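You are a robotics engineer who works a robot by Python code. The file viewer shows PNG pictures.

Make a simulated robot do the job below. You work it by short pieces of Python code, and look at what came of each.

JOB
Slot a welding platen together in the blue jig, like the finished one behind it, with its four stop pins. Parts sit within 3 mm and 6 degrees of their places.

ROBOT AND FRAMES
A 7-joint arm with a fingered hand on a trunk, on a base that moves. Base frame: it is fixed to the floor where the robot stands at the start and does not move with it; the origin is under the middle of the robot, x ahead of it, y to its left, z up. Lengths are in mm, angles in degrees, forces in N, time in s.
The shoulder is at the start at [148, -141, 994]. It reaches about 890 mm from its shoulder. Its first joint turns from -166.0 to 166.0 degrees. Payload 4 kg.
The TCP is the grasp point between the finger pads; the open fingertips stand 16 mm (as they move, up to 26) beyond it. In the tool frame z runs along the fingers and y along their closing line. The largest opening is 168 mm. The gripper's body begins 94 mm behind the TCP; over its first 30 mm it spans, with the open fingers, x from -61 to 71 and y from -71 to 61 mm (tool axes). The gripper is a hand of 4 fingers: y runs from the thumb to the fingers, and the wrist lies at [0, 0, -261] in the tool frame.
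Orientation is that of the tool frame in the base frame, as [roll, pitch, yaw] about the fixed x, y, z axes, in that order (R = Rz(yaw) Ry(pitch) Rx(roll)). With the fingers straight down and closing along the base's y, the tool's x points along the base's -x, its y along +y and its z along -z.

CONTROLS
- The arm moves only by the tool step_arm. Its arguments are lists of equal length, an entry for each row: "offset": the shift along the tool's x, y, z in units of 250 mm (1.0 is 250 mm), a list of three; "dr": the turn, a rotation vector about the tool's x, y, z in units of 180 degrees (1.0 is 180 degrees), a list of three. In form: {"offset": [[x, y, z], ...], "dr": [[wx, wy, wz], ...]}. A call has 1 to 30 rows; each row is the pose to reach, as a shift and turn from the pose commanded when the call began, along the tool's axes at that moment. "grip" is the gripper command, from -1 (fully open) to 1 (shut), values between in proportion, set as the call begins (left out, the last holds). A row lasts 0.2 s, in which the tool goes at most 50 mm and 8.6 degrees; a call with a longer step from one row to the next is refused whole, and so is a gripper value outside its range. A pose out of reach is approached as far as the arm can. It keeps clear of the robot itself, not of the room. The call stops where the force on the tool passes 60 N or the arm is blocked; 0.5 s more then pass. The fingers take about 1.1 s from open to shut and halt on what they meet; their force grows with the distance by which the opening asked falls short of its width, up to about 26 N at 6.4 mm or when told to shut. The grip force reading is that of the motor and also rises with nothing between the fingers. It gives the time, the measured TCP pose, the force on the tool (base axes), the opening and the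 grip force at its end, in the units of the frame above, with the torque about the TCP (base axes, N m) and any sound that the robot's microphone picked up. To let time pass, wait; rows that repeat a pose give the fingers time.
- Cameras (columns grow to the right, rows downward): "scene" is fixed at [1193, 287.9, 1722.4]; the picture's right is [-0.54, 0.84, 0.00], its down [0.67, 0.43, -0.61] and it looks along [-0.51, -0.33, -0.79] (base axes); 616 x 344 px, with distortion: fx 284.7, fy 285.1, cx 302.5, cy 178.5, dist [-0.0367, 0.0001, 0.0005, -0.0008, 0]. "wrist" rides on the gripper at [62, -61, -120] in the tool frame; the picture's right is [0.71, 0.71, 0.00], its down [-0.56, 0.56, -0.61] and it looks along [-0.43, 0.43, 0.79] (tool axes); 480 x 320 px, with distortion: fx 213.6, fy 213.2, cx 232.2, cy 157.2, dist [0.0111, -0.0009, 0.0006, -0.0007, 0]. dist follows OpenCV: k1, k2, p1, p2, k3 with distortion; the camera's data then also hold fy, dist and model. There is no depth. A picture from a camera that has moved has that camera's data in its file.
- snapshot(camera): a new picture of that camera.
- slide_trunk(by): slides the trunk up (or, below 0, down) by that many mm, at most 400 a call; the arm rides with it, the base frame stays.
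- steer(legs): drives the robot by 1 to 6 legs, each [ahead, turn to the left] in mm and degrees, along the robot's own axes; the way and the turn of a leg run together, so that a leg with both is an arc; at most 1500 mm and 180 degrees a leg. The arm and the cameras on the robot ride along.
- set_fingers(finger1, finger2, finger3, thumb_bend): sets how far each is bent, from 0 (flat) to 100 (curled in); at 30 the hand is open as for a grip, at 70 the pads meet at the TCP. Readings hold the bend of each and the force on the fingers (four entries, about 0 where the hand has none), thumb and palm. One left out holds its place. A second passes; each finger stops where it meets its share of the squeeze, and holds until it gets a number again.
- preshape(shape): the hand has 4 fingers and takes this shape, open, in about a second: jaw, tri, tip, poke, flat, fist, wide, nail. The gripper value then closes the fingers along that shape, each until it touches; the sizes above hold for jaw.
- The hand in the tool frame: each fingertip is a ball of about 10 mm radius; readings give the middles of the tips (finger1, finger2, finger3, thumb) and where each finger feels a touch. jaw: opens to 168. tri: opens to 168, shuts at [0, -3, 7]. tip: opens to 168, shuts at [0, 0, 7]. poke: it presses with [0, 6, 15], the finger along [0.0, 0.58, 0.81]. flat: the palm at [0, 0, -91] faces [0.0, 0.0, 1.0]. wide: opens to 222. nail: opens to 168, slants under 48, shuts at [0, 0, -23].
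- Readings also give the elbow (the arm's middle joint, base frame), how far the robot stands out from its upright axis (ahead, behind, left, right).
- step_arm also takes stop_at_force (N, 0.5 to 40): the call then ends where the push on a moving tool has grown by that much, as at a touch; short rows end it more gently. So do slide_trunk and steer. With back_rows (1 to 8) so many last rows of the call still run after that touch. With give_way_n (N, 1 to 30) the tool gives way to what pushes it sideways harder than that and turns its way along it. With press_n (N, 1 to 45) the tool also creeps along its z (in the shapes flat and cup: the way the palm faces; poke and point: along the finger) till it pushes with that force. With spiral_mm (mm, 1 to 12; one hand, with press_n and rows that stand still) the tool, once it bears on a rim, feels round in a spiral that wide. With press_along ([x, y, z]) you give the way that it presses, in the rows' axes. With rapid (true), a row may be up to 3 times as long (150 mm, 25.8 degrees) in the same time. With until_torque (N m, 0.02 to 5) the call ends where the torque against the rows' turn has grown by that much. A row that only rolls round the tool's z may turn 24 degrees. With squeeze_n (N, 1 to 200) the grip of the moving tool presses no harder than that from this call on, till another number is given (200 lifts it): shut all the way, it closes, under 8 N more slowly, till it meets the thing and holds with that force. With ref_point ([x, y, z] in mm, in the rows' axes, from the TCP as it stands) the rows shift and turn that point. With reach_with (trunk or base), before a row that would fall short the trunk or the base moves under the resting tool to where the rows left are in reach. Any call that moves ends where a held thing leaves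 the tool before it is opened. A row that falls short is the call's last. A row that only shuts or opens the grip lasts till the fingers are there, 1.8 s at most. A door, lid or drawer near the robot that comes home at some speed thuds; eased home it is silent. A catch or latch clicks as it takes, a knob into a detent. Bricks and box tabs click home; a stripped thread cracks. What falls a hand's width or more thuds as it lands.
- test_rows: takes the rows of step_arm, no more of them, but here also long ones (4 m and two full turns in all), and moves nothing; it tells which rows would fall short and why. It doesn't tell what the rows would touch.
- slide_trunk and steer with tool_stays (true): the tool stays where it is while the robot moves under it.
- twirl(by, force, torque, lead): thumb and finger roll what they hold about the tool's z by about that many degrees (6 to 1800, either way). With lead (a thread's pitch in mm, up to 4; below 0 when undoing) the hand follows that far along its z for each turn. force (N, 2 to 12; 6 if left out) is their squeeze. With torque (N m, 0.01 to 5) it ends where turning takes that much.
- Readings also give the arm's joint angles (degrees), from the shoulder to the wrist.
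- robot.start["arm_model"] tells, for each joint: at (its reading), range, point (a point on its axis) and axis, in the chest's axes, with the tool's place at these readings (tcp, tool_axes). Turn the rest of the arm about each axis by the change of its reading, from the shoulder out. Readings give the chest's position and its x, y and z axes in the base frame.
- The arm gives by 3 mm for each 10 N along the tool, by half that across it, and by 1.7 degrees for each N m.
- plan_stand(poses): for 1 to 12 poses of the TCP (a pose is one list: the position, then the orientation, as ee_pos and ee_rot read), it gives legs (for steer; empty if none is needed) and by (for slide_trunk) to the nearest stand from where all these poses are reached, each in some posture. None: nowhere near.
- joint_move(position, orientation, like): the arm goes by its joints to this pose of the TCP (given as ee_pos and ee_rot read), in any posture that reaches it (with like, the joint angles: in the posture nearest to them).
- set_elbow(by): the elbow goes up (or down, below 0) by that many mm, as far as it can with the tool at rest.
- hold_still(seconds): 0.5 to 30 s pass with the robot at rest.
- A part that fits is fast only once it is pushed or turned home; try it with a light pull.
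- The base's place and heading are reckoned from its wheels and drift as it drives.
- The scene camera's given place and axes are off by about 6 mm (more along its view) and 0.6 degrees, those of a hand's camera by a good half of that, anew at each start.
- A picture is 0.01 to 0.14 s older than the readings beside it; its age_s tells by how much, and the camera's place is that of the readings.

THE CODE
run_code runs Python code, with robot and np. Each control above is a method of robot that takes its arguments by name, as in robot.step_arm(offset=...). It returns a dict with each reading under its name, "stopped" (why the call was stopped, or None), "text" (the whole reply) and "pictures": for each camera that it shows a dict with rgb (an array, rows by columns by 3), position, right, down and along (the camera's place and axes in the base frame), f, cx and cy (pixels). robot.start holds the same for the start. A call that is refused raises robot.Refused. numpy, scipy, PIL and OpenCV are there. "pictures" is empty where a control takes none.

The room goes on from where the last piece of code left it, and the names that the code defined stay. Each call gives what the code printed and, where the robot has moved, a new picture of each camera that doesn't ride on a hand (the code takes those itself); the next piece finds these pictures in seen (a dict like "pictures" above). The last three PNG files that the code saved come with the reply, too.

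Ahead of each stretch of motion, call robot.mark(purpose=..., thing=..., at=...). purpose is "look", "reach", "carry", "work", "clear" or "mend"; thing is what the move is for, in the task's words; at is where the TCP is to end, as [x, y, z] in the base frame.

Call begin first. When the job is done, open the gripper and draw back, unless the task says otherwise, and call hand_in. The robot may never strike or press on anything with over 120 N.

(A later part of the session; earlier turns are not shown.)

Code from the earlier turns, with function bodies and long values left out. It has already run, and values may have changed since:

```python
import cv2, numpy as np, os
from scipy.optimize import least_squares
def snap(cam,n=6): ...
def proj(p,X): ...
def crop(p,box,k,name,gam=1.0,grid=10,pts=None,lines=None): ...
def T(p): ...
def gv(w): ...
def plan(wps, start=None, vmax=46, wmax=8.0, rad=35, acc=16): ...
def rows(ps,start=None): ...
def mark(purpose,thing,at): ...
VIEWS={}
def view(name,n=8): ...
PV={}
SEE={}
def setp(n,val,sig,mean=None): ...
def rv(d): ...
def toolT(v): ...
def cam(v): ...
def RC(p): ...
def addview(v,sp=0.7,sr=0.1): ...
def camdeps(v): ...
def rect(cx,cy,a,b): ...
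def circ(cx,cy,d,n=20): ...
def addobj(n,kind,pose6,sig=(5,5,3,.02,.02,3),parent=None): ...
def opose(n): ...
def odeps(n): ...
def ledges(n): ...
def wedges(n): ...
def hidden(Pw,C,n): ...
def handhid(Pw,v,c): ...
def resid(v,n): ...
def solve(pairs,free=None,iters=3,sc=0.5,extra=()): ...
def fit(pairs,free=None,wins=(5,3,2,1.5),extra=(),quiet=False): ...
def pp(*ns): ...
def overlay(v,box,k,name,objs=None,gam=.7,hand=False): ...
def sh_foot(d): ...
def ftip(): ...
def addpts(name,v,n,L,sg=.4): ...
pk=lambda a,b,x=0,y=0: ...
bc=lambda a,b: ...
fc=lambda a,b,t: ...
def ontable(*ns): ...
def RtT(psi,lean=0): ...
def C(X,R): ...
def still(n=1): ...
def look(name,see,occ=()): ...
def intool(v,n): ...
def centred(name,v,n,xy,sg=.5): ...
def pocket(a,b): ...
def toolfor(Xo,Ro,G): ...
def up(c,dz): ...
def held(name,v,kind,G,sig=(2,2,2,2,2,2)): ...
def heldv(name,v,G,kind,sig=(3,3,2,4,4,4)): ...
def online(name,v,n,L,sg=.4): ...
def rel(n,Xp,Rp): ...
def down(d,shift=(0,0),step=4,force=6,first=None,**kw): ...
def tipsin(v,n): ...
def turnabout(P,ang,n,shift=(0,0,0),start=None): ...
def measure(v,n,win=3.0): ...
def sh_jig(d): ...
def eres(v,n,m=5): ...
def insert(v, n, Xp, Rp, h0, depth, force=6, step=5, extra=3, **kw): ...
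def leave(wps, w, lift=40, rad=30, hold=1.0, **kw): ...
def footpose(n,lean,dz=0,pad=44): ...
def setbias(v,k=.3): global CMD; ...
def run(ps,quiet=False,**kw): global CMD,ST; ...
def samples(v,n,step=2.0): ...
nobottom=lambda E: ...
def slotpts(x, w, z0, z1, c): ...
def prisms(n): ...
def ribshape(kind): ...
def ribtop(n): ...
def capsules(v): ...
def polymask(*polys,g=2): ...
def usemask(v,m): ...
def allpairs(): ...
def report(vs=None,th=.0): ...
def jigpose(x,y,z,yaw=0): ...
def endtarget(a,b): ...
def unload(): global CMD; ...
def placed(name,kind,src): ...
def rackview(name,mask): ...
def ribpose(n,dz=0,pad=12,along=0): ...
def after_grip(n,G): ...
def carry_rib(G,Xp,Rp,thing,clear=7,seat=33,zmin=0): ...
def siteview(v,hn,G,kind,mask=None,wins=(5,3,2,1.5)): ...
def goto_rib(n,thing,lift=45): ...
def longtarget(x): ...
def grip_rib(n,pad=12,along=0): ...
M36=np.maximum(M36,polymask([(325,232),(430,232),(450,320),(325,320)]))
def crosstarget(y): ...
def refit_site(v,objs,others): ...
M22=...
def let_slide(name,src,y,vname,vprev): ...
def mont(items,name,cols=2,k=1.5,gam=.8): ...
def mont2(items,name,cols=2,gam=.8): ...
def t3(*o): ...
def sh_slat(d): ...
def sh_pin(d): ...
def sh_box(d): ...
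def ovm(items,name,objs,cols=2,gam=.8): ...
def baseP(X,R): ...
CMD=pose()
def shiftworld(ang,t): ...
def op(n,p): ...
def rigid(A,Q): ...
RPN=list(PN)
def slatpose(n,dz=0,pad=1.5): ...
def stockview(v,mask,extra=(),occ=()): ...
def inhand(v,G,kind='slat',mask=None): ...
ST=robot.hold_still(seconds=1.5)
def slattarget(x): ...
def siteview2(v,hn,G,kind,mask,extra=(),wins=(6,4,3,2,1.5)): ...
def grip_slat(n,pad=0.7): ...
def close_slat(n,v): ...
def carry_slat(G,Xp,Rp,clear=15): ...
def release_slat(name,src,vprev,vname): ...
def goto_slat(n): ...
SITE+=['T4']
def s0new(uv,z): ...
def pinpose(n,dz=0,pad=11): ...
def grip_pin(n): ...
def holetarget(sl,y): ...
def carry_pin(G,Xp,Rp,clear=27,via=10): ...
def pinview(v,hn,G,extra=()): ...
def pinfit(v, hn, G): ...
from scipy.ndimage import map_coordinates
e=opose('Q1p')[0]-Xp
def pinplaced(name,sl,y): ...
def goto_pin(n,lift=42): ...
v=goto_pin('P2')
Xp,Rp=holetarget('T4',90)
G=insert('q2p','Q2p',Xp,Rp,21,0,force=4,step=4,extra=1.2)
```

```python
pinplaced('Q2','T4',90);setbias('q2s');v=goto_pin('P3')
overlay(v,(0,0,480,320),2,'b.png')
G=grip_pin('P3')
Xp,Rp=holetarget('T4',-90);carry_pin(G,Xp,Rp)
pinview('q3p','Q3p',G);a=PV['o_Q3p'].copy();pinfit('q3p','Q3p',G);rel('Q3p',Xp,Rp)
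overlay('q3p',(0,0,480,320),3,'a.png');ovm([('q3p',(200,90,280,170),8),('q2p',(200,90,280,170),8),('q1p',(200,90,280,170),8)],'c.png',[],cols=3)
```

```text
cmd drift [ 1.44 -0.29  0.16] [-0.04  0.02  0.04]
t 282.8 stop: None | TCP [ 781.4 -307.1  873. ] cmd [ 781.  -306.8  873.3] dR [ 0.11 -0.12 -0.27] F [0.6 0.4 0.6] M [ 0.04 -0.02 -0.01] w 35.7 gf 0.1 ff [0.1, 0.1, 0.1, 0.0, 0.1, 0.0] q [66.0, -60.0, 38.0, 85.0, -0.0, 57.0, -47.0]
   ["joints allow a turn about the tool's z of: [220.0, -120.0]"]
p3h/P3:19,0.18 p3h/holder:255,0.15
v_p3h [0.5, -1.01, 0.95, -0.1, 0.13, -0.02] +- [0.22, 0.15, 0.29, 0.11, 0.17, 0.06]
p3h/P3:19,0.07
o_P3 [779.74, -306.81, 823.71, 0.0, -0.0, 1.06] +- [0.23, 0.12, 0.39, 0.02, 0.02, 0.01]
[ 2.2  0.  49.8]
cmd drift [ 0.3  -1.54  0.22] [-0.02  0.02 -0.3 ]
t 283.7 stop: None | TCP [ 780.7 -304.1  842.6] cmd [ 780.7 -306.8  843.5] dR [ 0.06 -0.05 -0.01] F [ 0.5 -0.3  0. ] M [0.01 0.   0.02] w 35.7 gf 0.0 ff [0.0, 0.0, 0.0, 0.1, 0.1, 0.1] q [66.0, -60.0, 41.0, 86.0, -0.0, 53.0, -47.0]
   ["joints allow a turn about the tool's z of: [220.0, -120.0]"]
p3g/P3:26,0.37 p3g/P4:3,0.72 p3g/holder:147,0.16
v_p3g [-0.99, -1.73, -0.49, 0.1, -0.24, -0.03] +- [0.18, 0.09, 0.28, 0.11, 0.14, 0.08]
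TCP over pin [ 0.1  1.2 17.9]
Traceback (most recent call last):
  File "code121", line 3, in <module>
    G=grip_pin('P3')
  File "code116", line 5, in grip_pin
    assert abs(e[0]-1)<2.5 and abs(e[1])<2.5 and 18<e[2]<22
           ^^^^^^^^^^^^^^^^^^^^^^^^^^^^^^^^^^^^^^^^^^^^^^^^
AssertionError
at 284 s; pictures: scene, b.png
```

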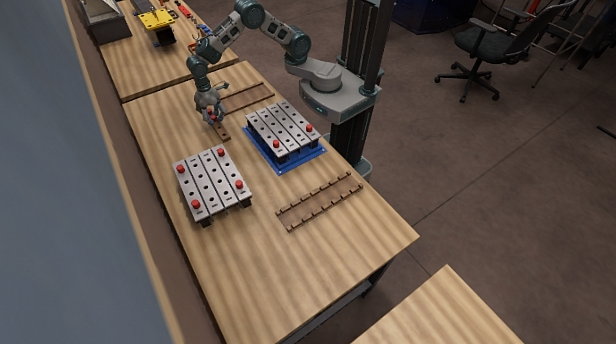

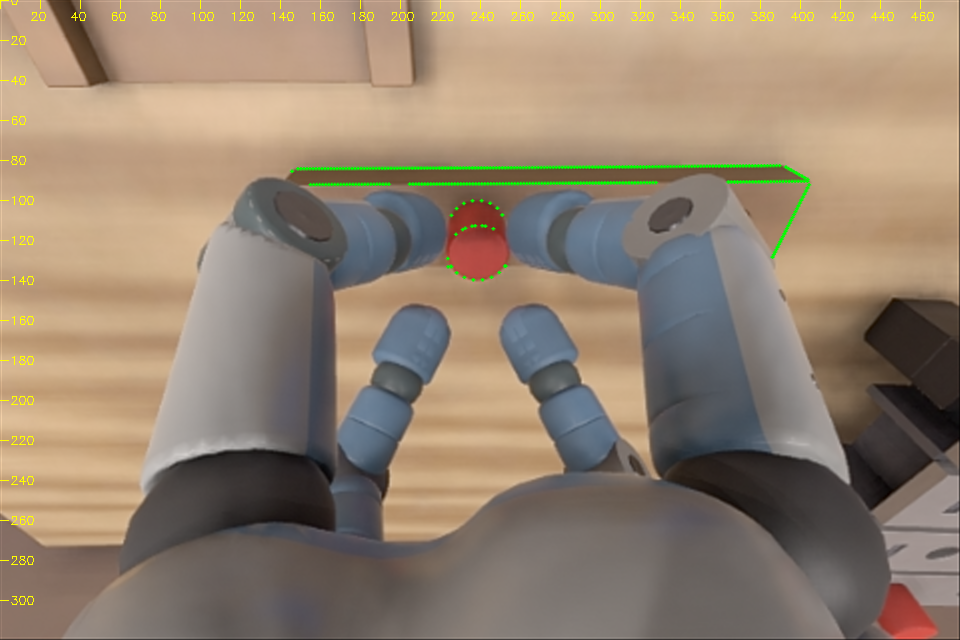

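```python
def close_pin(n):
    v=n.lower()+'g';x=PV['o_'+n].copy();x[2]=opose('holder')[0][2]+.1;setp('o_'+n,x,(.7,.7,.15,.02,.02,.01));fit([(v,n)],free=['o_'+n],wins=(2,1.5));G=intool(v,n);print(np.round(G[0],2))
    setbias(v,0);run(still(2),grip=1,squeeze_n=10)
    if min(np.array(ST['finger forces'])[[0,1,2,4]])<5:run(still())
    print(ST['fingertips']);RPN.remove(n);return G
G=close_pin('P3');assert min(np.array(ST['finger forces'])[[0,1,2,4]])>5 and max(ST['finger forces'])<20
Xp,Rp=holetarget('T4',-90);carry_pin(G,Xp,Rp)
pinview('q3p','Q3p',G);a=PV['o_Q3p'].copy();pinfit('q3p','Q3p',G);rel('Q3p',Xp,Rp)
overlay('q3p',(0,0,480,320),3,'a.png');mont2([('q3p',(205,95,275,170),8),('q2p',(205,95,275,170),8),('q1p',(205,95,275,170),8)],'c.png',cols=3)
```

```text
p3g/P3:26,0.37
[-0.99 -0.79 18.21]
cmd drift [-0.89  1.23 -1.9 ] [ 0.19 -0.33 -0.12]
t 285.0 stop: None | TCP [ 780.5 -304.6  843.1] cmd [ 779.8 -305.6  841.6] dR [ 0.06 -0.05 -0.01] F [-0.7 -1.4  0.9] M [ 0.01 -0.03 -0.01] w 18.8 gf 7.4 ff [5.6, 6.8, 7.1, 0.0, 8.8, 0.1] q [66.0, -60.0, 41.0, 86.0, -0.0, 53.0, -47.0]
   ['mean force: [-0.47, -0.34, 0.19]', 'touch: [[12.0, 1.2, 7.1], [-1.2, 14.2, 7.3], [-13.7, 0.5, 7.2], [-1.1, -12.1, 6.7]]', "joints allow a turn about the tool's z of: [220.0, -120.0]"]
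[[17.8, -0.2, 6.8], [0.6, 20.9, 6.6], [-20.4, -0.5, 6.2], [0.1, -19.3, 7.3]]
t 288.3 stop: None | TCP [ 482.4 -133.5  935.6] cmd [ 480.6 -133.1  934. ] dR [ 0.06 -0.19 -0.02] F [ 0.5  0.8 -1.5] M [-0.02  0.    0.01] w 19.0 gf 10.2 ff [7.9, 10.5, 9.5, 0.0, 9.9, 0.0] q [75.0, -115.0, -9.0, 135.0, 0.0, 54.0, -1.0]
   ['touch: [[11.6, 1.5, 6.0], [-0.9, 13.5, 6.9], [-14.3, 1.2, 7.2], [-0.9, -12.2, 6.6]]', "joints allow a turn about the tool's z of: [180.0, -170.0]"]
q3p/jig:348,0.09 q3p/A2:21,0.28 q3p/A4:14,0.25 q3p/E1:22,0.20 q3p/E2:23,0.35 q3p/L2:1,0.58 q3p/L3:37,0.16 q3p/C1:27,0.09 q3p/C2:34,0.18 q3p/C3:47,0.28 q3p/T1:68,0.26 q3p/T2:106,0.19 q3p/T3:184,0.12 q3p/T4:379,0.13 q3p/Q2:30,0.34
q3p/Q3p:19,0.33
v_q3p [-0.42, -1.18, 0.54, 0.01, -0.09, 0.14] +- [0.07, 0.06, 0.09, 0.03, 0.03, 0.02]
o_Q3p [-1.11, -0.94, 18.46, 177.96, -2.55, 135.14] +- [0.39, 0.42, 0.36, 1.1, 0.53, 0.01]
sil [[218.1, 148.7], [257.4, 148.7], [236.3, 166.5], [235.7, 119.7]] [-0.1 -0.3  0.2]
o_Q3p [-0.58, 0.24, 18.16, 179.8, -0.35, 135.14] +- [0.39, 0.42, 0.36, 1.1, 0.53, 0.01]
offset [ 1.13 -1.   28.78] tilt [-0.11  0.04  0.23]
at 288 s; pictures: scene, a.png, c.png
```

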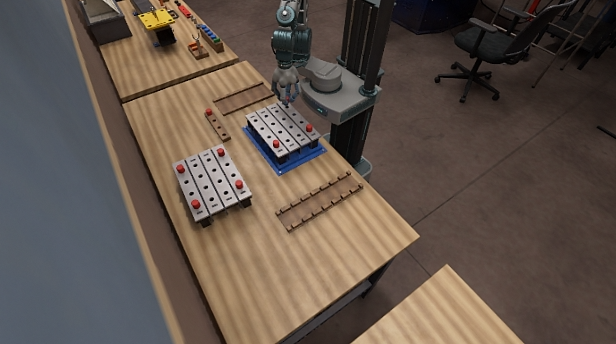

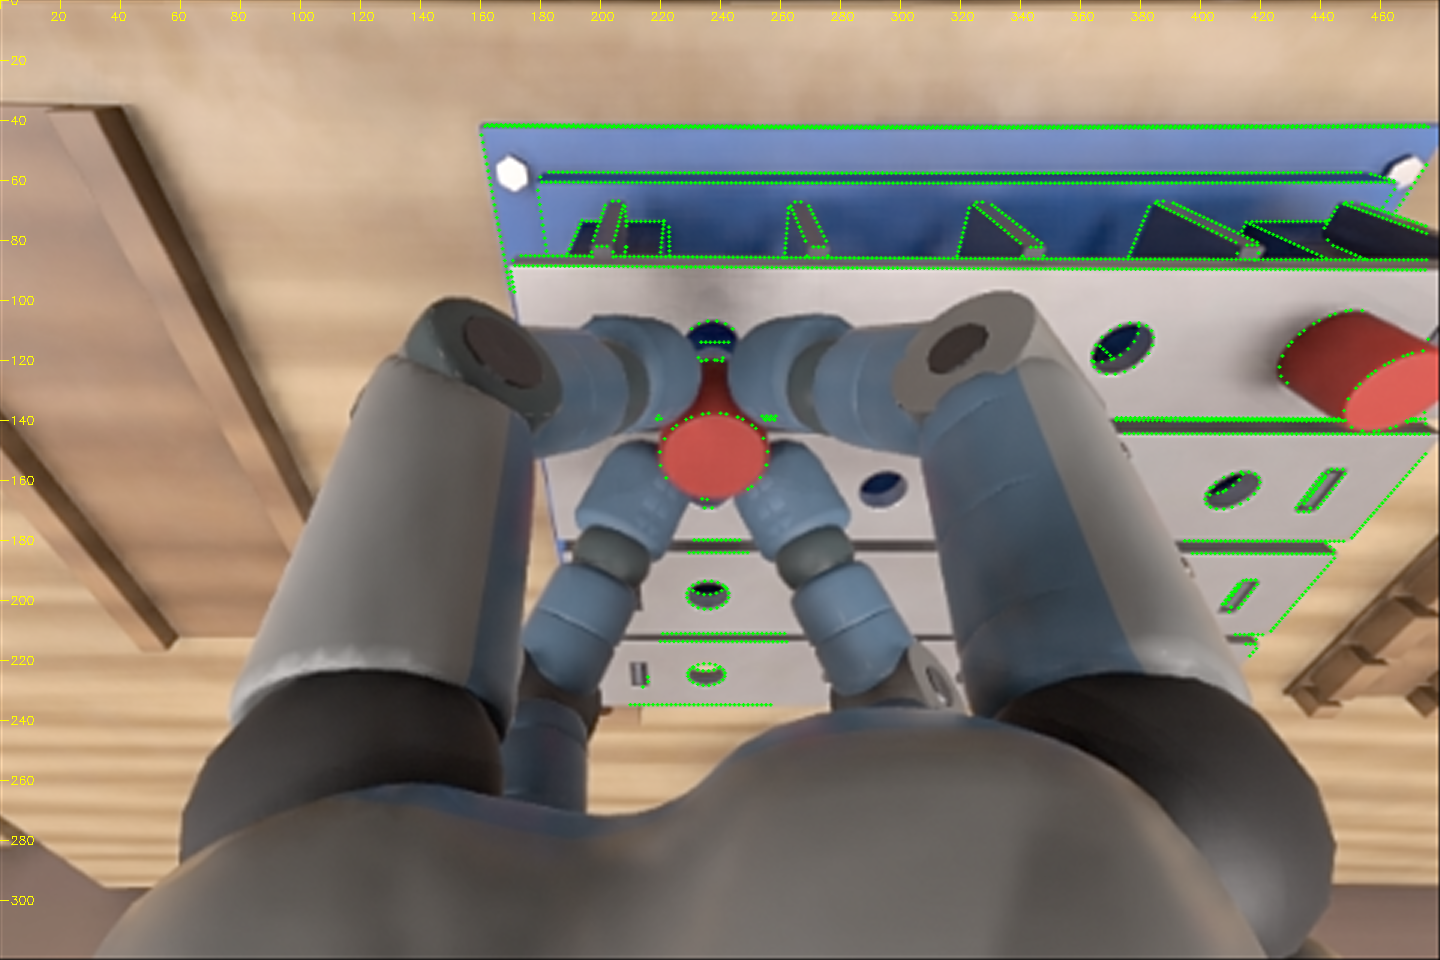

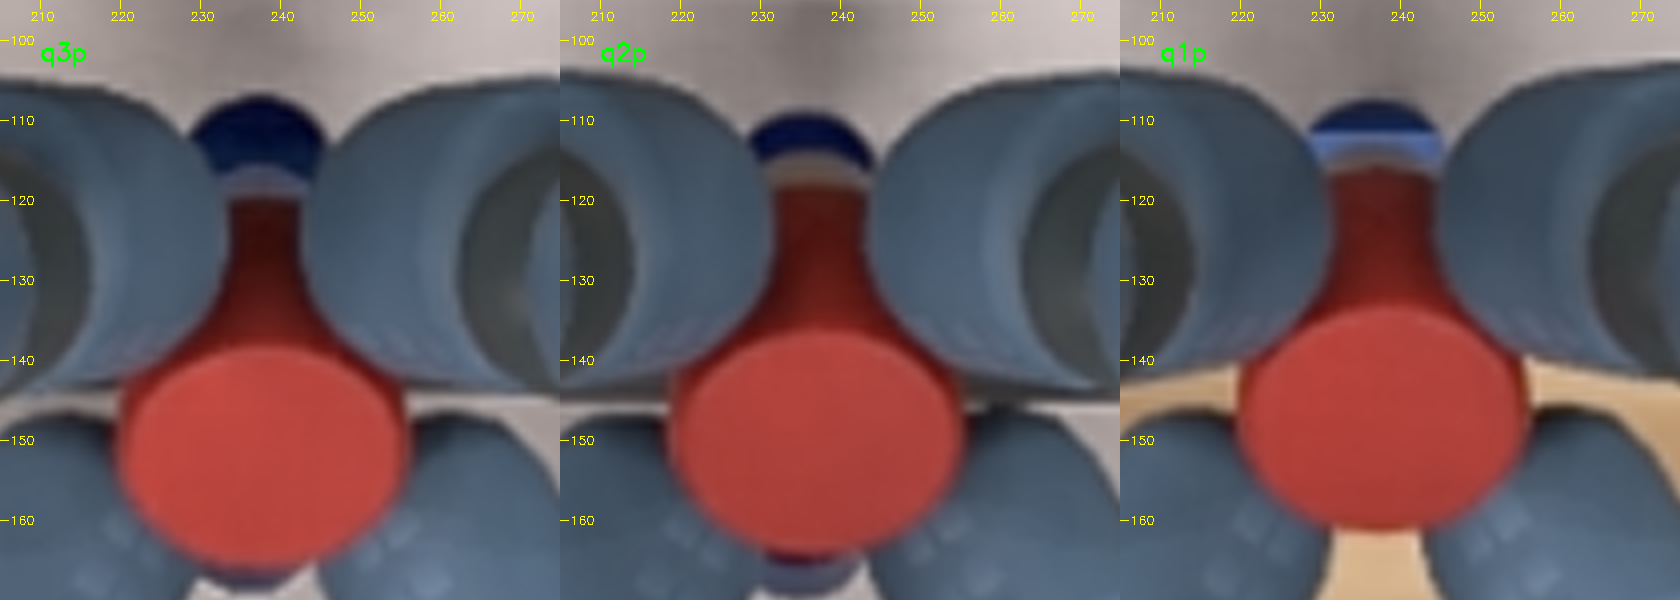

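```python
PV['o_Q3p'][:2]=[-0.65,0.1]
G=insert('q3p','Q3p',Xp,Rp,21,0,force=4,step=4,extra=0.8)
pinview('q3s','Q3s',G);pinfit('q3s','Q3s',G);rel('Q3s',Xp,Rp)
overlay('q3s',(0,0,480,320),3,'a.png')
```

```text
cmd drift [ 0.73 -1.99  1.73] [ 0.08 -0.29  0.12]
t 290.8 stop: stopped in row 9: the force on the tool changed by as much as was asked; the commanded pose now lies on the row's line, as far along as the tool got | TCP [ 479.5 -132.4  908.8] cmd [ 479.5 -132.4  908.8] dR [-0.15  0.    0.18] F [-0.1 -0.9 -0.8] M [-0.   -0.02  0.02] w 19.1 gf 9.6 ff [7.4, 10.3, 10.1, 0.0, 10.1, 0.0] q [74.0, -115.0, -6.0, 138.0, 0.0, 47.0, -0.0]
   ['touch: [[12.0, 0.9, 5.0], [-1.0, 13.8, 6.8], [-14.0, 1.2, 6.7], [-1.1, -11.6, 7.3]]', "joints allow a turn about the tool's z of: [180.0, -170.0]", "stopped in row 9: the force on the tool changed by as much as was asked; the commanded pose now lies on the row's line, as far along as the tool got"]
seat expected at TCP z 907.0
q3s/jig:358,0.14 q3s/A2:28,0.30 q3s/A4:19,0.10 q3s/E1:31,0.20 q3s/E2:14,0.24 q3s/C1:30,0.21 q3s/C2:37,0.18 q3s/C3:62,0.22 q3s/T1:59,0.05 q3s/T2:133,0.06 q3s/T3:203,0.13 q3s/T4:229,0.13 q3s/Q2:11,0.26
q3s/Q3s:19,0.27
v_q3s [-0.33, -1.82, -0.09, 0.03, -0.01, 0.17] +- [0.06, 0.05, 0.08, 0.03, 0.03, 0.02]
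o_Q3s [0.05, 0.06, 18.42, 179.95, -2.8, 135.14] +- [0.4, 0.39, 0.36, 1.06, 0.52, 0.01]
sil [[218.0, 149.1], [257.7, 149.1], [237.5, 166.6], [236.9, 119.8]] [-0.  -0.4  0.4]
o_Q3s [-0.53, 0.33, 18.12, 179.8, -0.35, 135.14] +- [0.4, 0.39, 0.36, 1.06, 0.52, 0.01]
offset [-0.75 -0.11  1.02] tilt [-0.12  0.16  0.24]
at 291 s; pictures: scene, a.png
```

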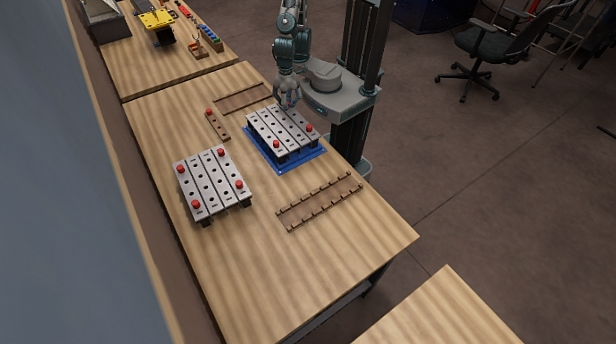

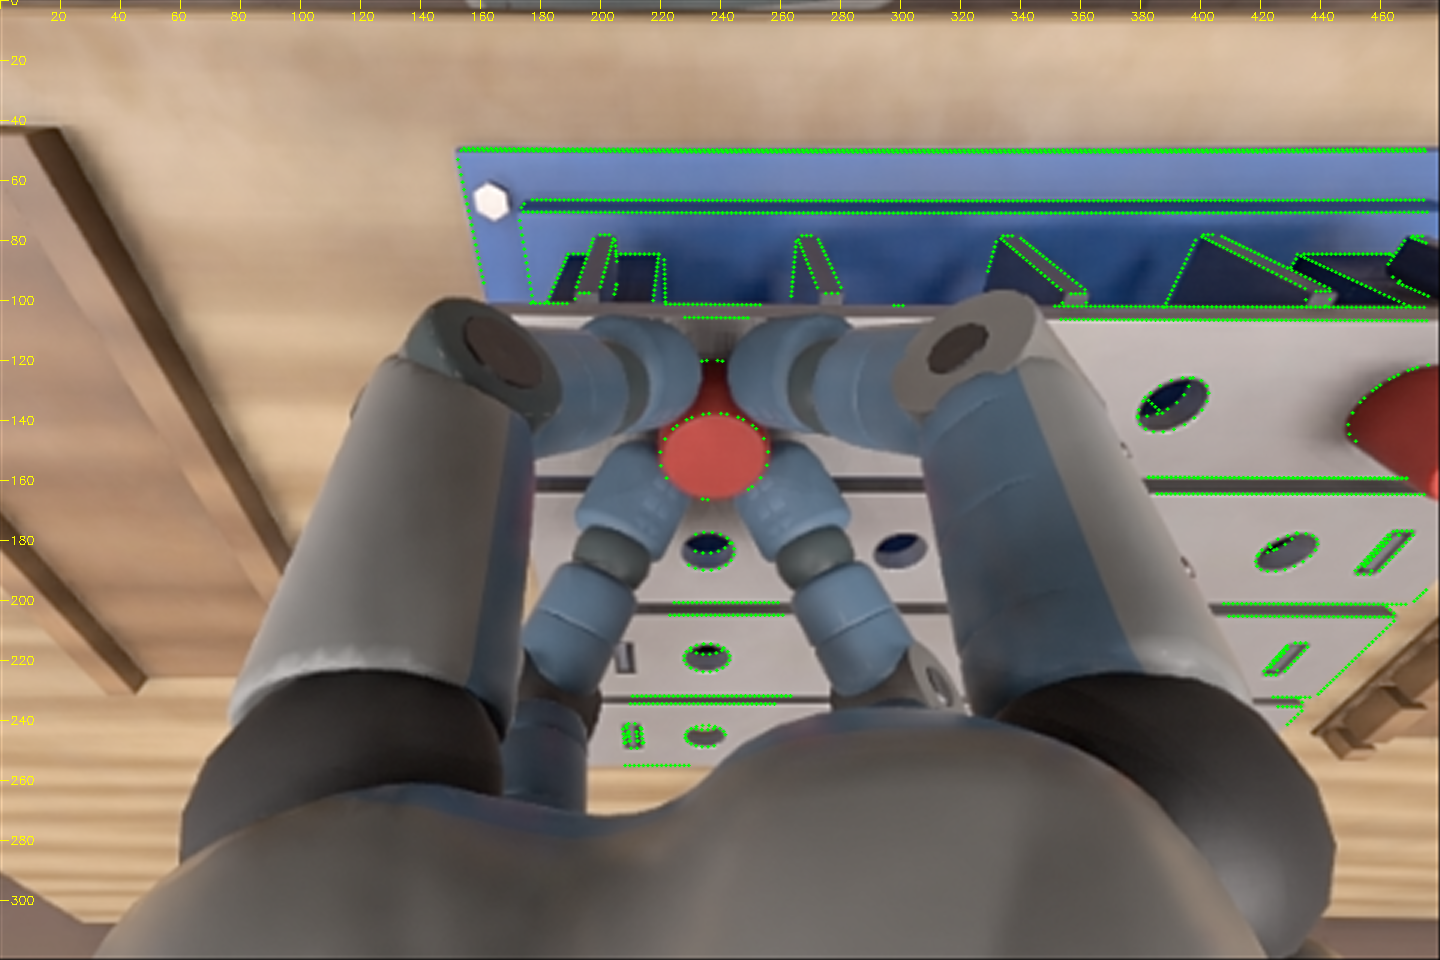

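```python
pinplaced('Q3','T4',-90);setbias('q3s');v=goto_pin('P4',lift=44)
overlay(v,(0,0,480,320),2,'b.png')
setbias('p4h');run(plan([pinpose('P4',18),pinpose('P4')],rad=8))
stockview('p4g',M36);e=toolT('p4g')[0]-opose('P4')[0];print('TCP over pin',np.round(e,1));assert abs(e[0]-1)<2.5 and abs(e[1])<2.5 and 17.3<e[2]<22.5
G=close_pin('P4');assert min(np.array(ST['finger forces'])[[0,1,2,4]])>5 and max(ST['finger forces'])<20
Xp,Rp=holetarget('T1',-90);carry_pin(G,Xp,Rp)
pinview('q4p','Q4p',G);a=PV['o_Q4p'].copy();pinfit('q4p','Q4p',G);rel('Q4p',Xp,Rp)
overlay('q4p',(0,0,480,320),3,'a.png');mont2([('q4p',(205,95,275,170),8)],'c.png',cols=1)
```

```text
cmd drift [-0.06 -1.92 -0.84] [-0.07 -0.04  0.32]
t 295.0 stop: None | TCP [ 782.8 -361.2  870.7] cmd [ 782.2 -362.8  872.9] dR [ 0.3   0.19 -0.18] F [ 0.5  0.2 -0.8] M [-0.03 -0.07  0.01] w 36.4 gf 0.1 ff [0.0, 0.0, 0.0, 0.0, 0.0, 0.1] q [66.0, -53.0, 40.0, 82.0, -1.0, 58.0, -54.0]
   ["joints allow a turn about the tool's z of: [230.0, -120.0]"]
p4h/P4:21,0.14 p4h/holder:297,0.16
v_p4h [0.13, -0.8, 0.29, -0.04, 0.0, 0.06] +- [0.24, 0.14, 0.36, 0.11, 0.16, 0.06]
p4h/P4:21,0.13
o_P4 [781.1, -362.8, 823.28, 0.0, -0.0, 1.06] +- [0.22, 0.12, 0.39, 0.02, 0.02, 0.01]
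[ 0.7 -0.8 47.9]
cmd drift [ 0.07 -0.14 -1.72] [ 0.23  0.14 -0.08]
t 295.9 stop: None | TCP [ 780.8 -361.3  844. ] cmd [ 782.1 -362.8  843. ] dR [ 0.16  0.1  -0.46] F [ 0.1 -0.6 -0.6] M [ 0.01  0.02 -0.02] w 36.4 gf 0.0 ff [0.1, 0.0, 0.0, 0.0, 0.1, 0.0] q [66.0, -53.0, 42.0, 84.0, 0.0, 54.0, -54.0]
   ["joints allow a turn about the tool's z of: [230.0, -120.0]"]
p4g/P4:26,0.43 p4g/holder:205,0.11
v_p4g [0.06, -0.51, 0.64, -0.05, -0.18, -0.08] +- [0.21, 0.1, 0.33, 0.1, 0.16, 0.07]
TCP over pin [-0.3  0.6 20.4]
p4g/P4:26,0.37
[-0.61 -0.3  20.32]
cmd drift [-1.32  0.6   0.62] [ 0.11 -0.12 -0.48]
t 297.3 stop: None | TCP [ 780.9 -361.4  843.9] cmd [ 780.8 -362.2  843.6] dR [ 0.23  0.03 -0.45] F [-0.  -0.9 -0.3] M [-0.01 -0.04 -0.01] w 21.8 gf 7.1 ff [5.7, 7.2, 6.4, 0.1, 6.6, 0.1] q [66.0, -53.0, 42.0, 84.0, 0.0, 54.0, -54.0]
   ['mean force: [-0.01, -0.34, 0.35]', 'touch: [[12.3, -0.2, 5.3], [-1.1, 13.8, 7.0], [-14.4, 0.5, 5.4], [-1.0, -12.1, 6.1]]', "joints allow a turn about the tool's z of: [230.0, -120.0]"]
[[20.0, 0.7, 5.7], [-0.2, 20.4, 6.8], [-21.1, -0.1, 7.8], [-0.7, -19.4, 5.4]]
t 300.4 stop: None | TCP [ 643.6 -127.4  938.7] cmd [ 642.3 -129.9  936.3] dR [-0.05  0.16 -0.36] F [ 0.4  0.6 -1. ] M [ 0.03 -0.01 -0.01] w 21.0 gf 10.1 ff [7.5, 10.7, 9.4, 0.0, 9.2, 0.0] q [63.0, -86.0, 11.0, 111.0, 0.0, 58.0, -17.0]
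   ['touch: [[12.0, 1.7, 6.0], [-0.3, 13.8, 7.9], [-14.1, 0.7, 7.1], [0.0, -11.5, 6.7]]', "joints allow a turn about the tool's z of: [190.0, -150.0]"]
q4p/jig:87,0.33 q4p/A3:2,0.61 q4p/E1:30,0.65 q4p/E2:3,0.87 q4p/L1:115,0.41 q4p/L2:136,0.21 q4p/C1:15,0.36 q4p/C2:15,0.13 q4p/C3:27,0.32 q4p/T1:395,0.28 q4p/T2:298,0.09 q4p/Q1:33,0.30
q4p/Q4p:20,0.18
v_q4p [-0.74, -1.01, -0.09, 0.11, -0.09, 0.18] +- [0.07, 0.05, 0.1, 0.04, 0.07, 0.02]
o_Q4p [-0.29, -0.78, 20.62, -180.51, -2.66, 134.62] +- [0.4, 0.41, 0.35, 1.11, 0.48, 0.01]
sil [[219.5, 146.9], [255.7, 146.9], [236.9, 163.4], [236.4, 117.8]] [-0.   1.1 -0.9]
o_Q4p [-0.08, -0.18, 20.43, -179.95, -0.22, 134.62] +- [0.4, 0.41, 0.35, 1.11, 0.48, 0.01]
offset [ 0.87  2.08 29.01] tilt [-0.02  0.1   0.29]
at 300 s; pictures: scene, b.png, a.png, c.png
```

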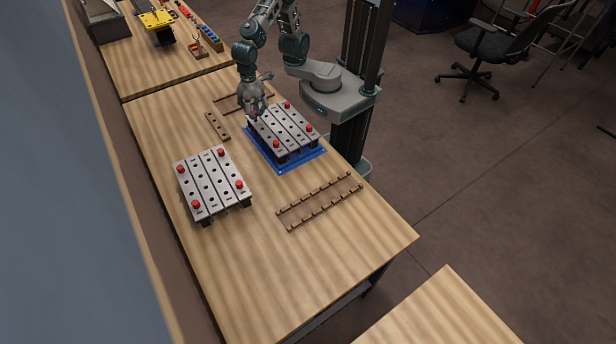

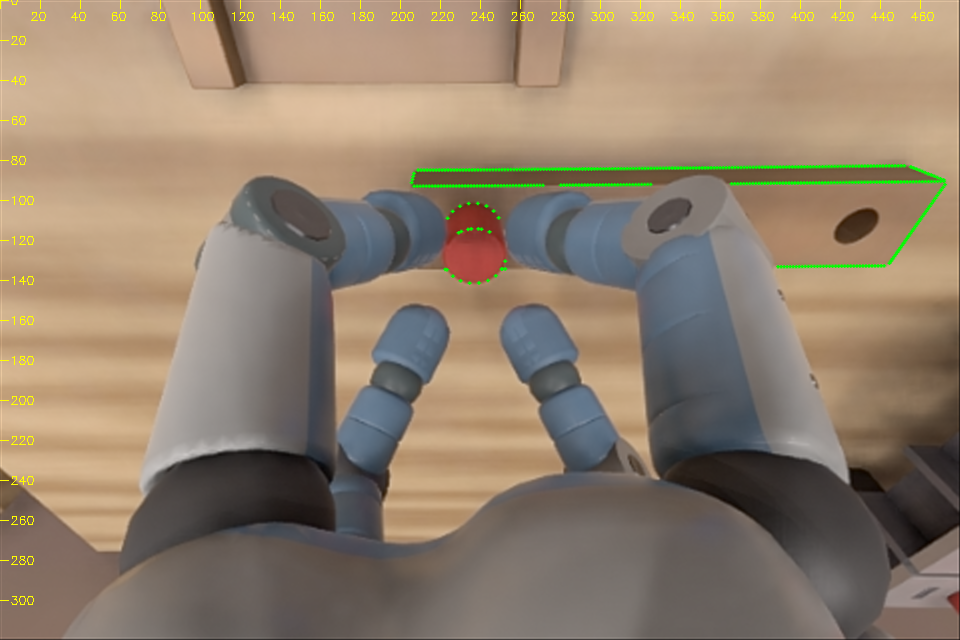

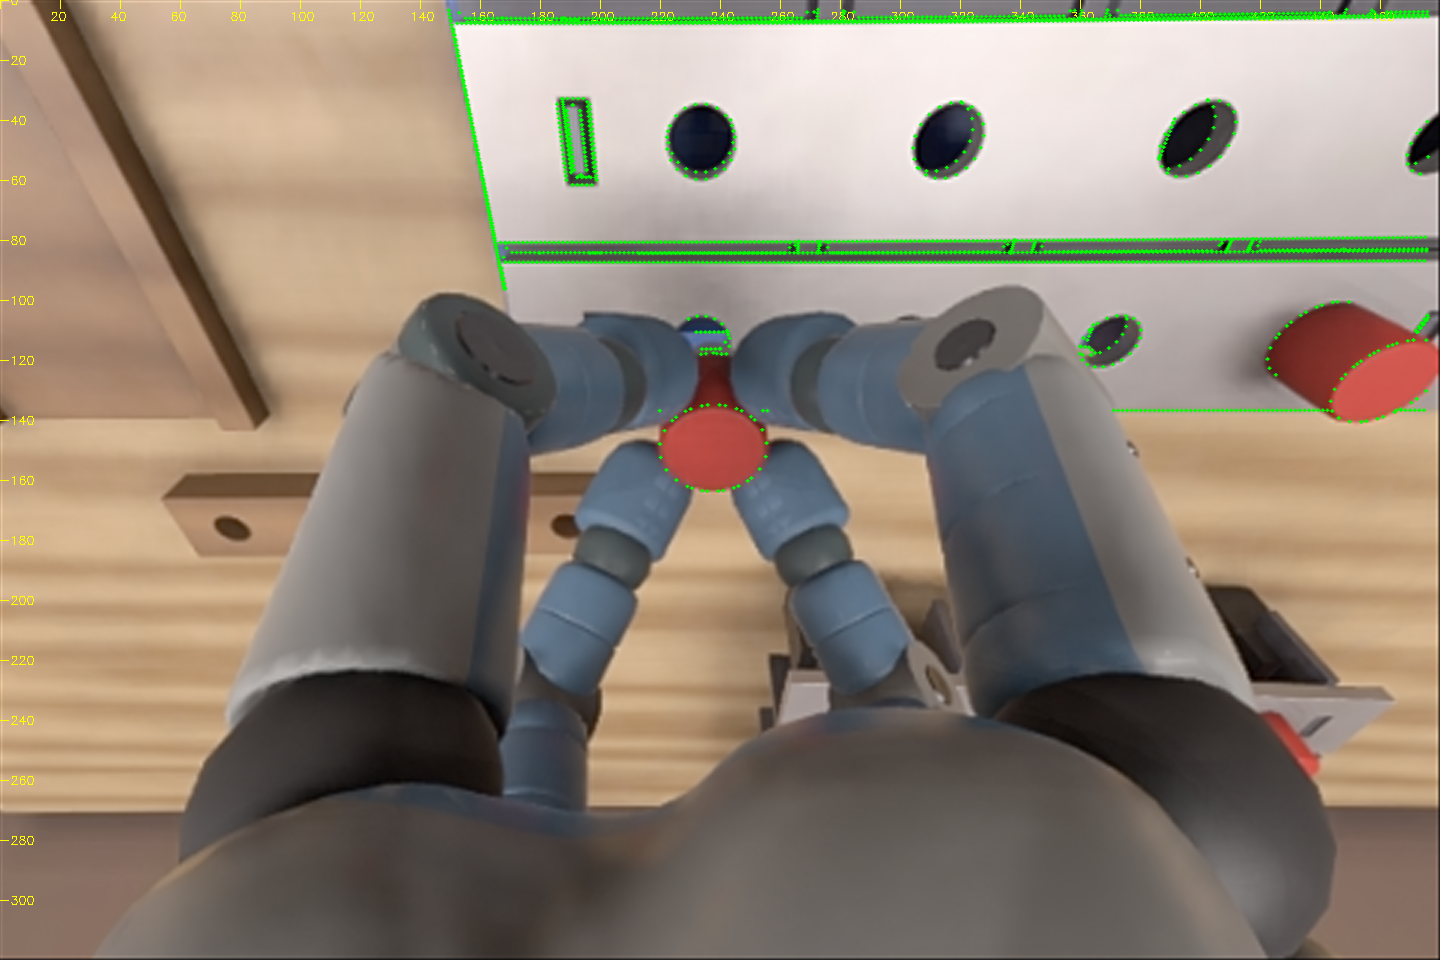

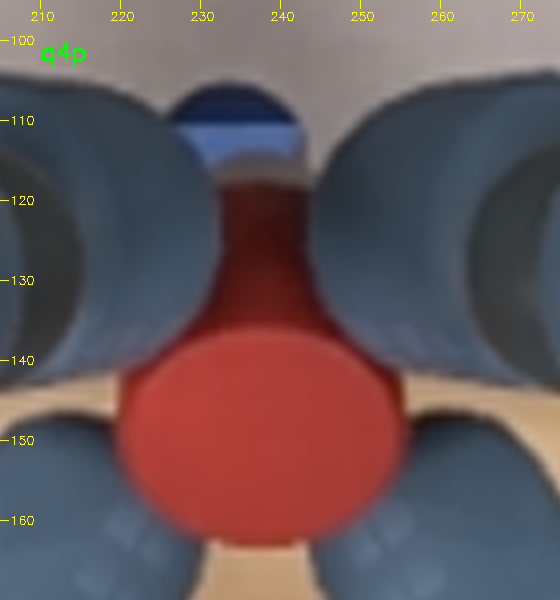

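```python
usemask('q4p',M22);setp('o_T1',PV['o_T1'],(.5,.5,.1,.05,.05,.2));fit([('q4p','T1')],free=['o_T1'],wins=(2,1.5));pp('o_T1')
Xp,Rp=holetarget('T1',-90);PV['o_Q4p'][:2]+=[.15,.15];rel('Q4p',Xp,Rp)
G=insert('q4p','Q4p',Xp,Rp,22,0,force=4,step=4,extra=0.8)
pinview('q4s','Q4s',G);pinfit('q4s','Q4s',G);rel('Q4s',Xp,Rp)
overlay('q4s',(0,0,480,320),3,'a.png')
```

```text
q4p/T1:392,0.14
o_T1 [81.04, 0.67, 68.1, 0.12, -0.03, -0.28] +- [0.07, 0.08, 0.08, 0.05, 0.05, 0.05]
offset [ 0.7   2.24 29.07] tilt [-0.02  0.1   0.29]
cmd drift [1.2  1.64 2.13] [ 0.09 -0.02 -0.19]
t 302.9 stop: stopped in row 9: the force on the tool changed by as much as was asked; the commanded pose now lies on the row's line, as far along as the tool got | TCP [ 644.  -129.6  909.4] cmd [ 644.  -129.6  909.4] dR [ 0.11  0.2  -0.11] F [-0.6  0.2  1.6] M [ 0.01  0.02 -0.01] w 21.4 gf 9.7 ff [8.1, 11.0, 9.6, 0.0, 9.9, 0.1] q [63.0, -86.0, 14.0, 114.0, 0.0, 52.0, -18.0]
   ['touch: [[12.8, 1.4, 6.1], [-0.2, 14.3, 7.1], [-12.9, 1.0, 6.4], [-1.7, -12.0, 7.1]]', "joints allow a turn about the tool's z of: [190.0, -150.0]", "stopped in row 9: the force on the tool changed by as much as was asked; the commanded pose now lies on the row's line, as far along as the tool got"]
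seat expected at TCP z 909.3
q4s/jig:7,0.88 q4s/A3:1,0.23 q4s/E1:35,0.70 q4s/L1:103,0.16 q4s/L2:162,0.11 q4s/C1:20,0.47 q4s/C2:31,0.14 q4s/C3:16,0.15 q4s/T1:269,0.23 q4s/T2:315,0.12 q4s/Q1:11,0.15
q4s/Q4s:18,0.32
v_q4s [-0.18, -1.08, 0.17, -0.06, -0.13, 0.23] +- [0.05, 0.04, 0.12, 0.05, 0.07, 0.02]
o_Q4s [-0.04, -0.3, 20.68, -180.33, -2.36, 134.62] +- [0.46, 0.44, 0.36, 1.18, 0.51, 0.01]
sil [[218.8, 146.4], [257.3, 146.4], [237.9, 163.5], [237.2, 118.1]] [-0.   1.3 -1.2]
o_Q4s [-0.02, 0.24, 20.56, -179.95, -0.22, 134.62] +- [0.46, 0.44, 0.36, 1.18, 0.51, 0.01]
offset [ 0.27 -0.57  0.02] tilt [0.01 0.08 0.27]
at 303 s; pictures: scene, a.png
```

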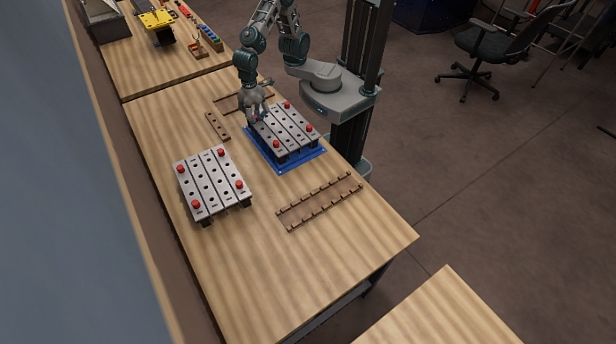

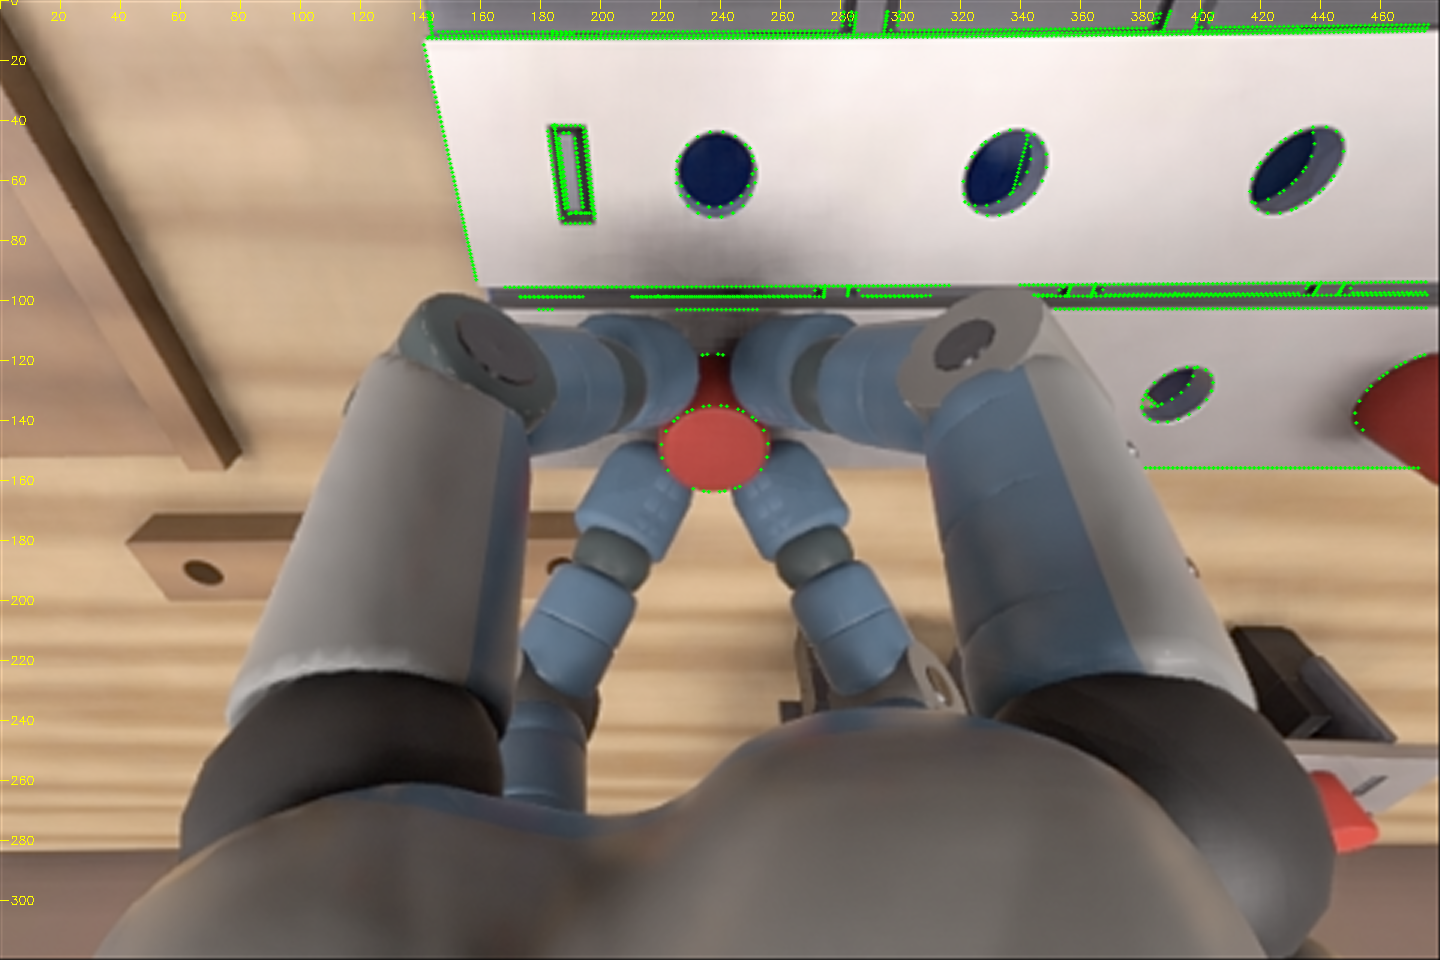

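```python
pinplaced('Q4','T1',-90);setbias('q4s')
tgt=C([535,-70,1075],RtT(1.1-45))
ps=leave([tgt],168,lift=70,rad=28,hold=.5);t_=robot.test_rows(**rows(ps))['text'];print(t_);assert t_.startswith('every')
mark('clear','stop pin',tgt[0]);run(ps[:1],grip=gv(40),quiet=True);run(ps[1:],grip=-1)
look('fin',['jig']+SITE+['holder']);setp('v_fin',np.zeros(6),(1.5,1.5,1.2,.2,.2,.2))
fit([('fin',n) for n in SEE['fin']],free=['v_fin'],wins=(4,3,2,1.5));pp('v_fin')
crop(cam('fin'),(0,0,480,320),3,'a.png',gam=.9,grid=0)
overlay('fin',(120,0,380,200),5,'b.png')
p=snap('scene',8);crop(p,(160,85,340,235),7,'c.png',gam=.9,grid=0);
```

```text
cmd drift [-1.09 -1.61  0.08] [0.08 0.07 0.13]
every row is in reach
fingertips at the last pose, as now bent (base frame): [[456.0, -260.0, 1068.0], [482.0, -270.0, 1067.0], [471.0, -296.0, 1068.0], [446.0, -284.0, 1067.0]]
t 306.0 stop: None | TCP [ 536.4  -68.6 1072.8] cmd [ 535.  -70. 1075.] dR [-0.02 -0.03 -0.31] F [-0.1  0.6  0.1] M [-0.   -0.02 -0.04] w 167.5 gf 0.1 ff [0.0, 0.1, 0.0, 0.0, 0.1, 0.0] q [54.0, -99.0, -11.0, 109.0, 1.0, 82.0, 4.0]
   ["joints allow a turn about the tool's z of: [170.0, -170.0]"]
fin/jig:6,0.87 fin/E1:19,0.53 fin/E2:4,0.90 fin/L1:76,0.55 fin/L2:73,0.17 fin/L3:79,0.43 fin/C1:6,0.13 fin/C2:5,0.28 fin/C3:9,0.17 fin/T1:103,0.17 fin/T2:142,0.21 fin/T3:165,0.11 fin/T4:167,0.17 fin/Q1:25,0.15 fin/Q2:24,0.41 fin/Q3:29,0.36 fin/Q4:30,0.23 fin/holder:31,0.13
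v_fin [-1.33, -1.0, 0.86, 0.15, -0.15, 0.26] +- [0.16, 0.23, 0.12, 0.06, 0.05, 0.02]
at 306 s; pictures: scene, a.png, b.png, c.png
```

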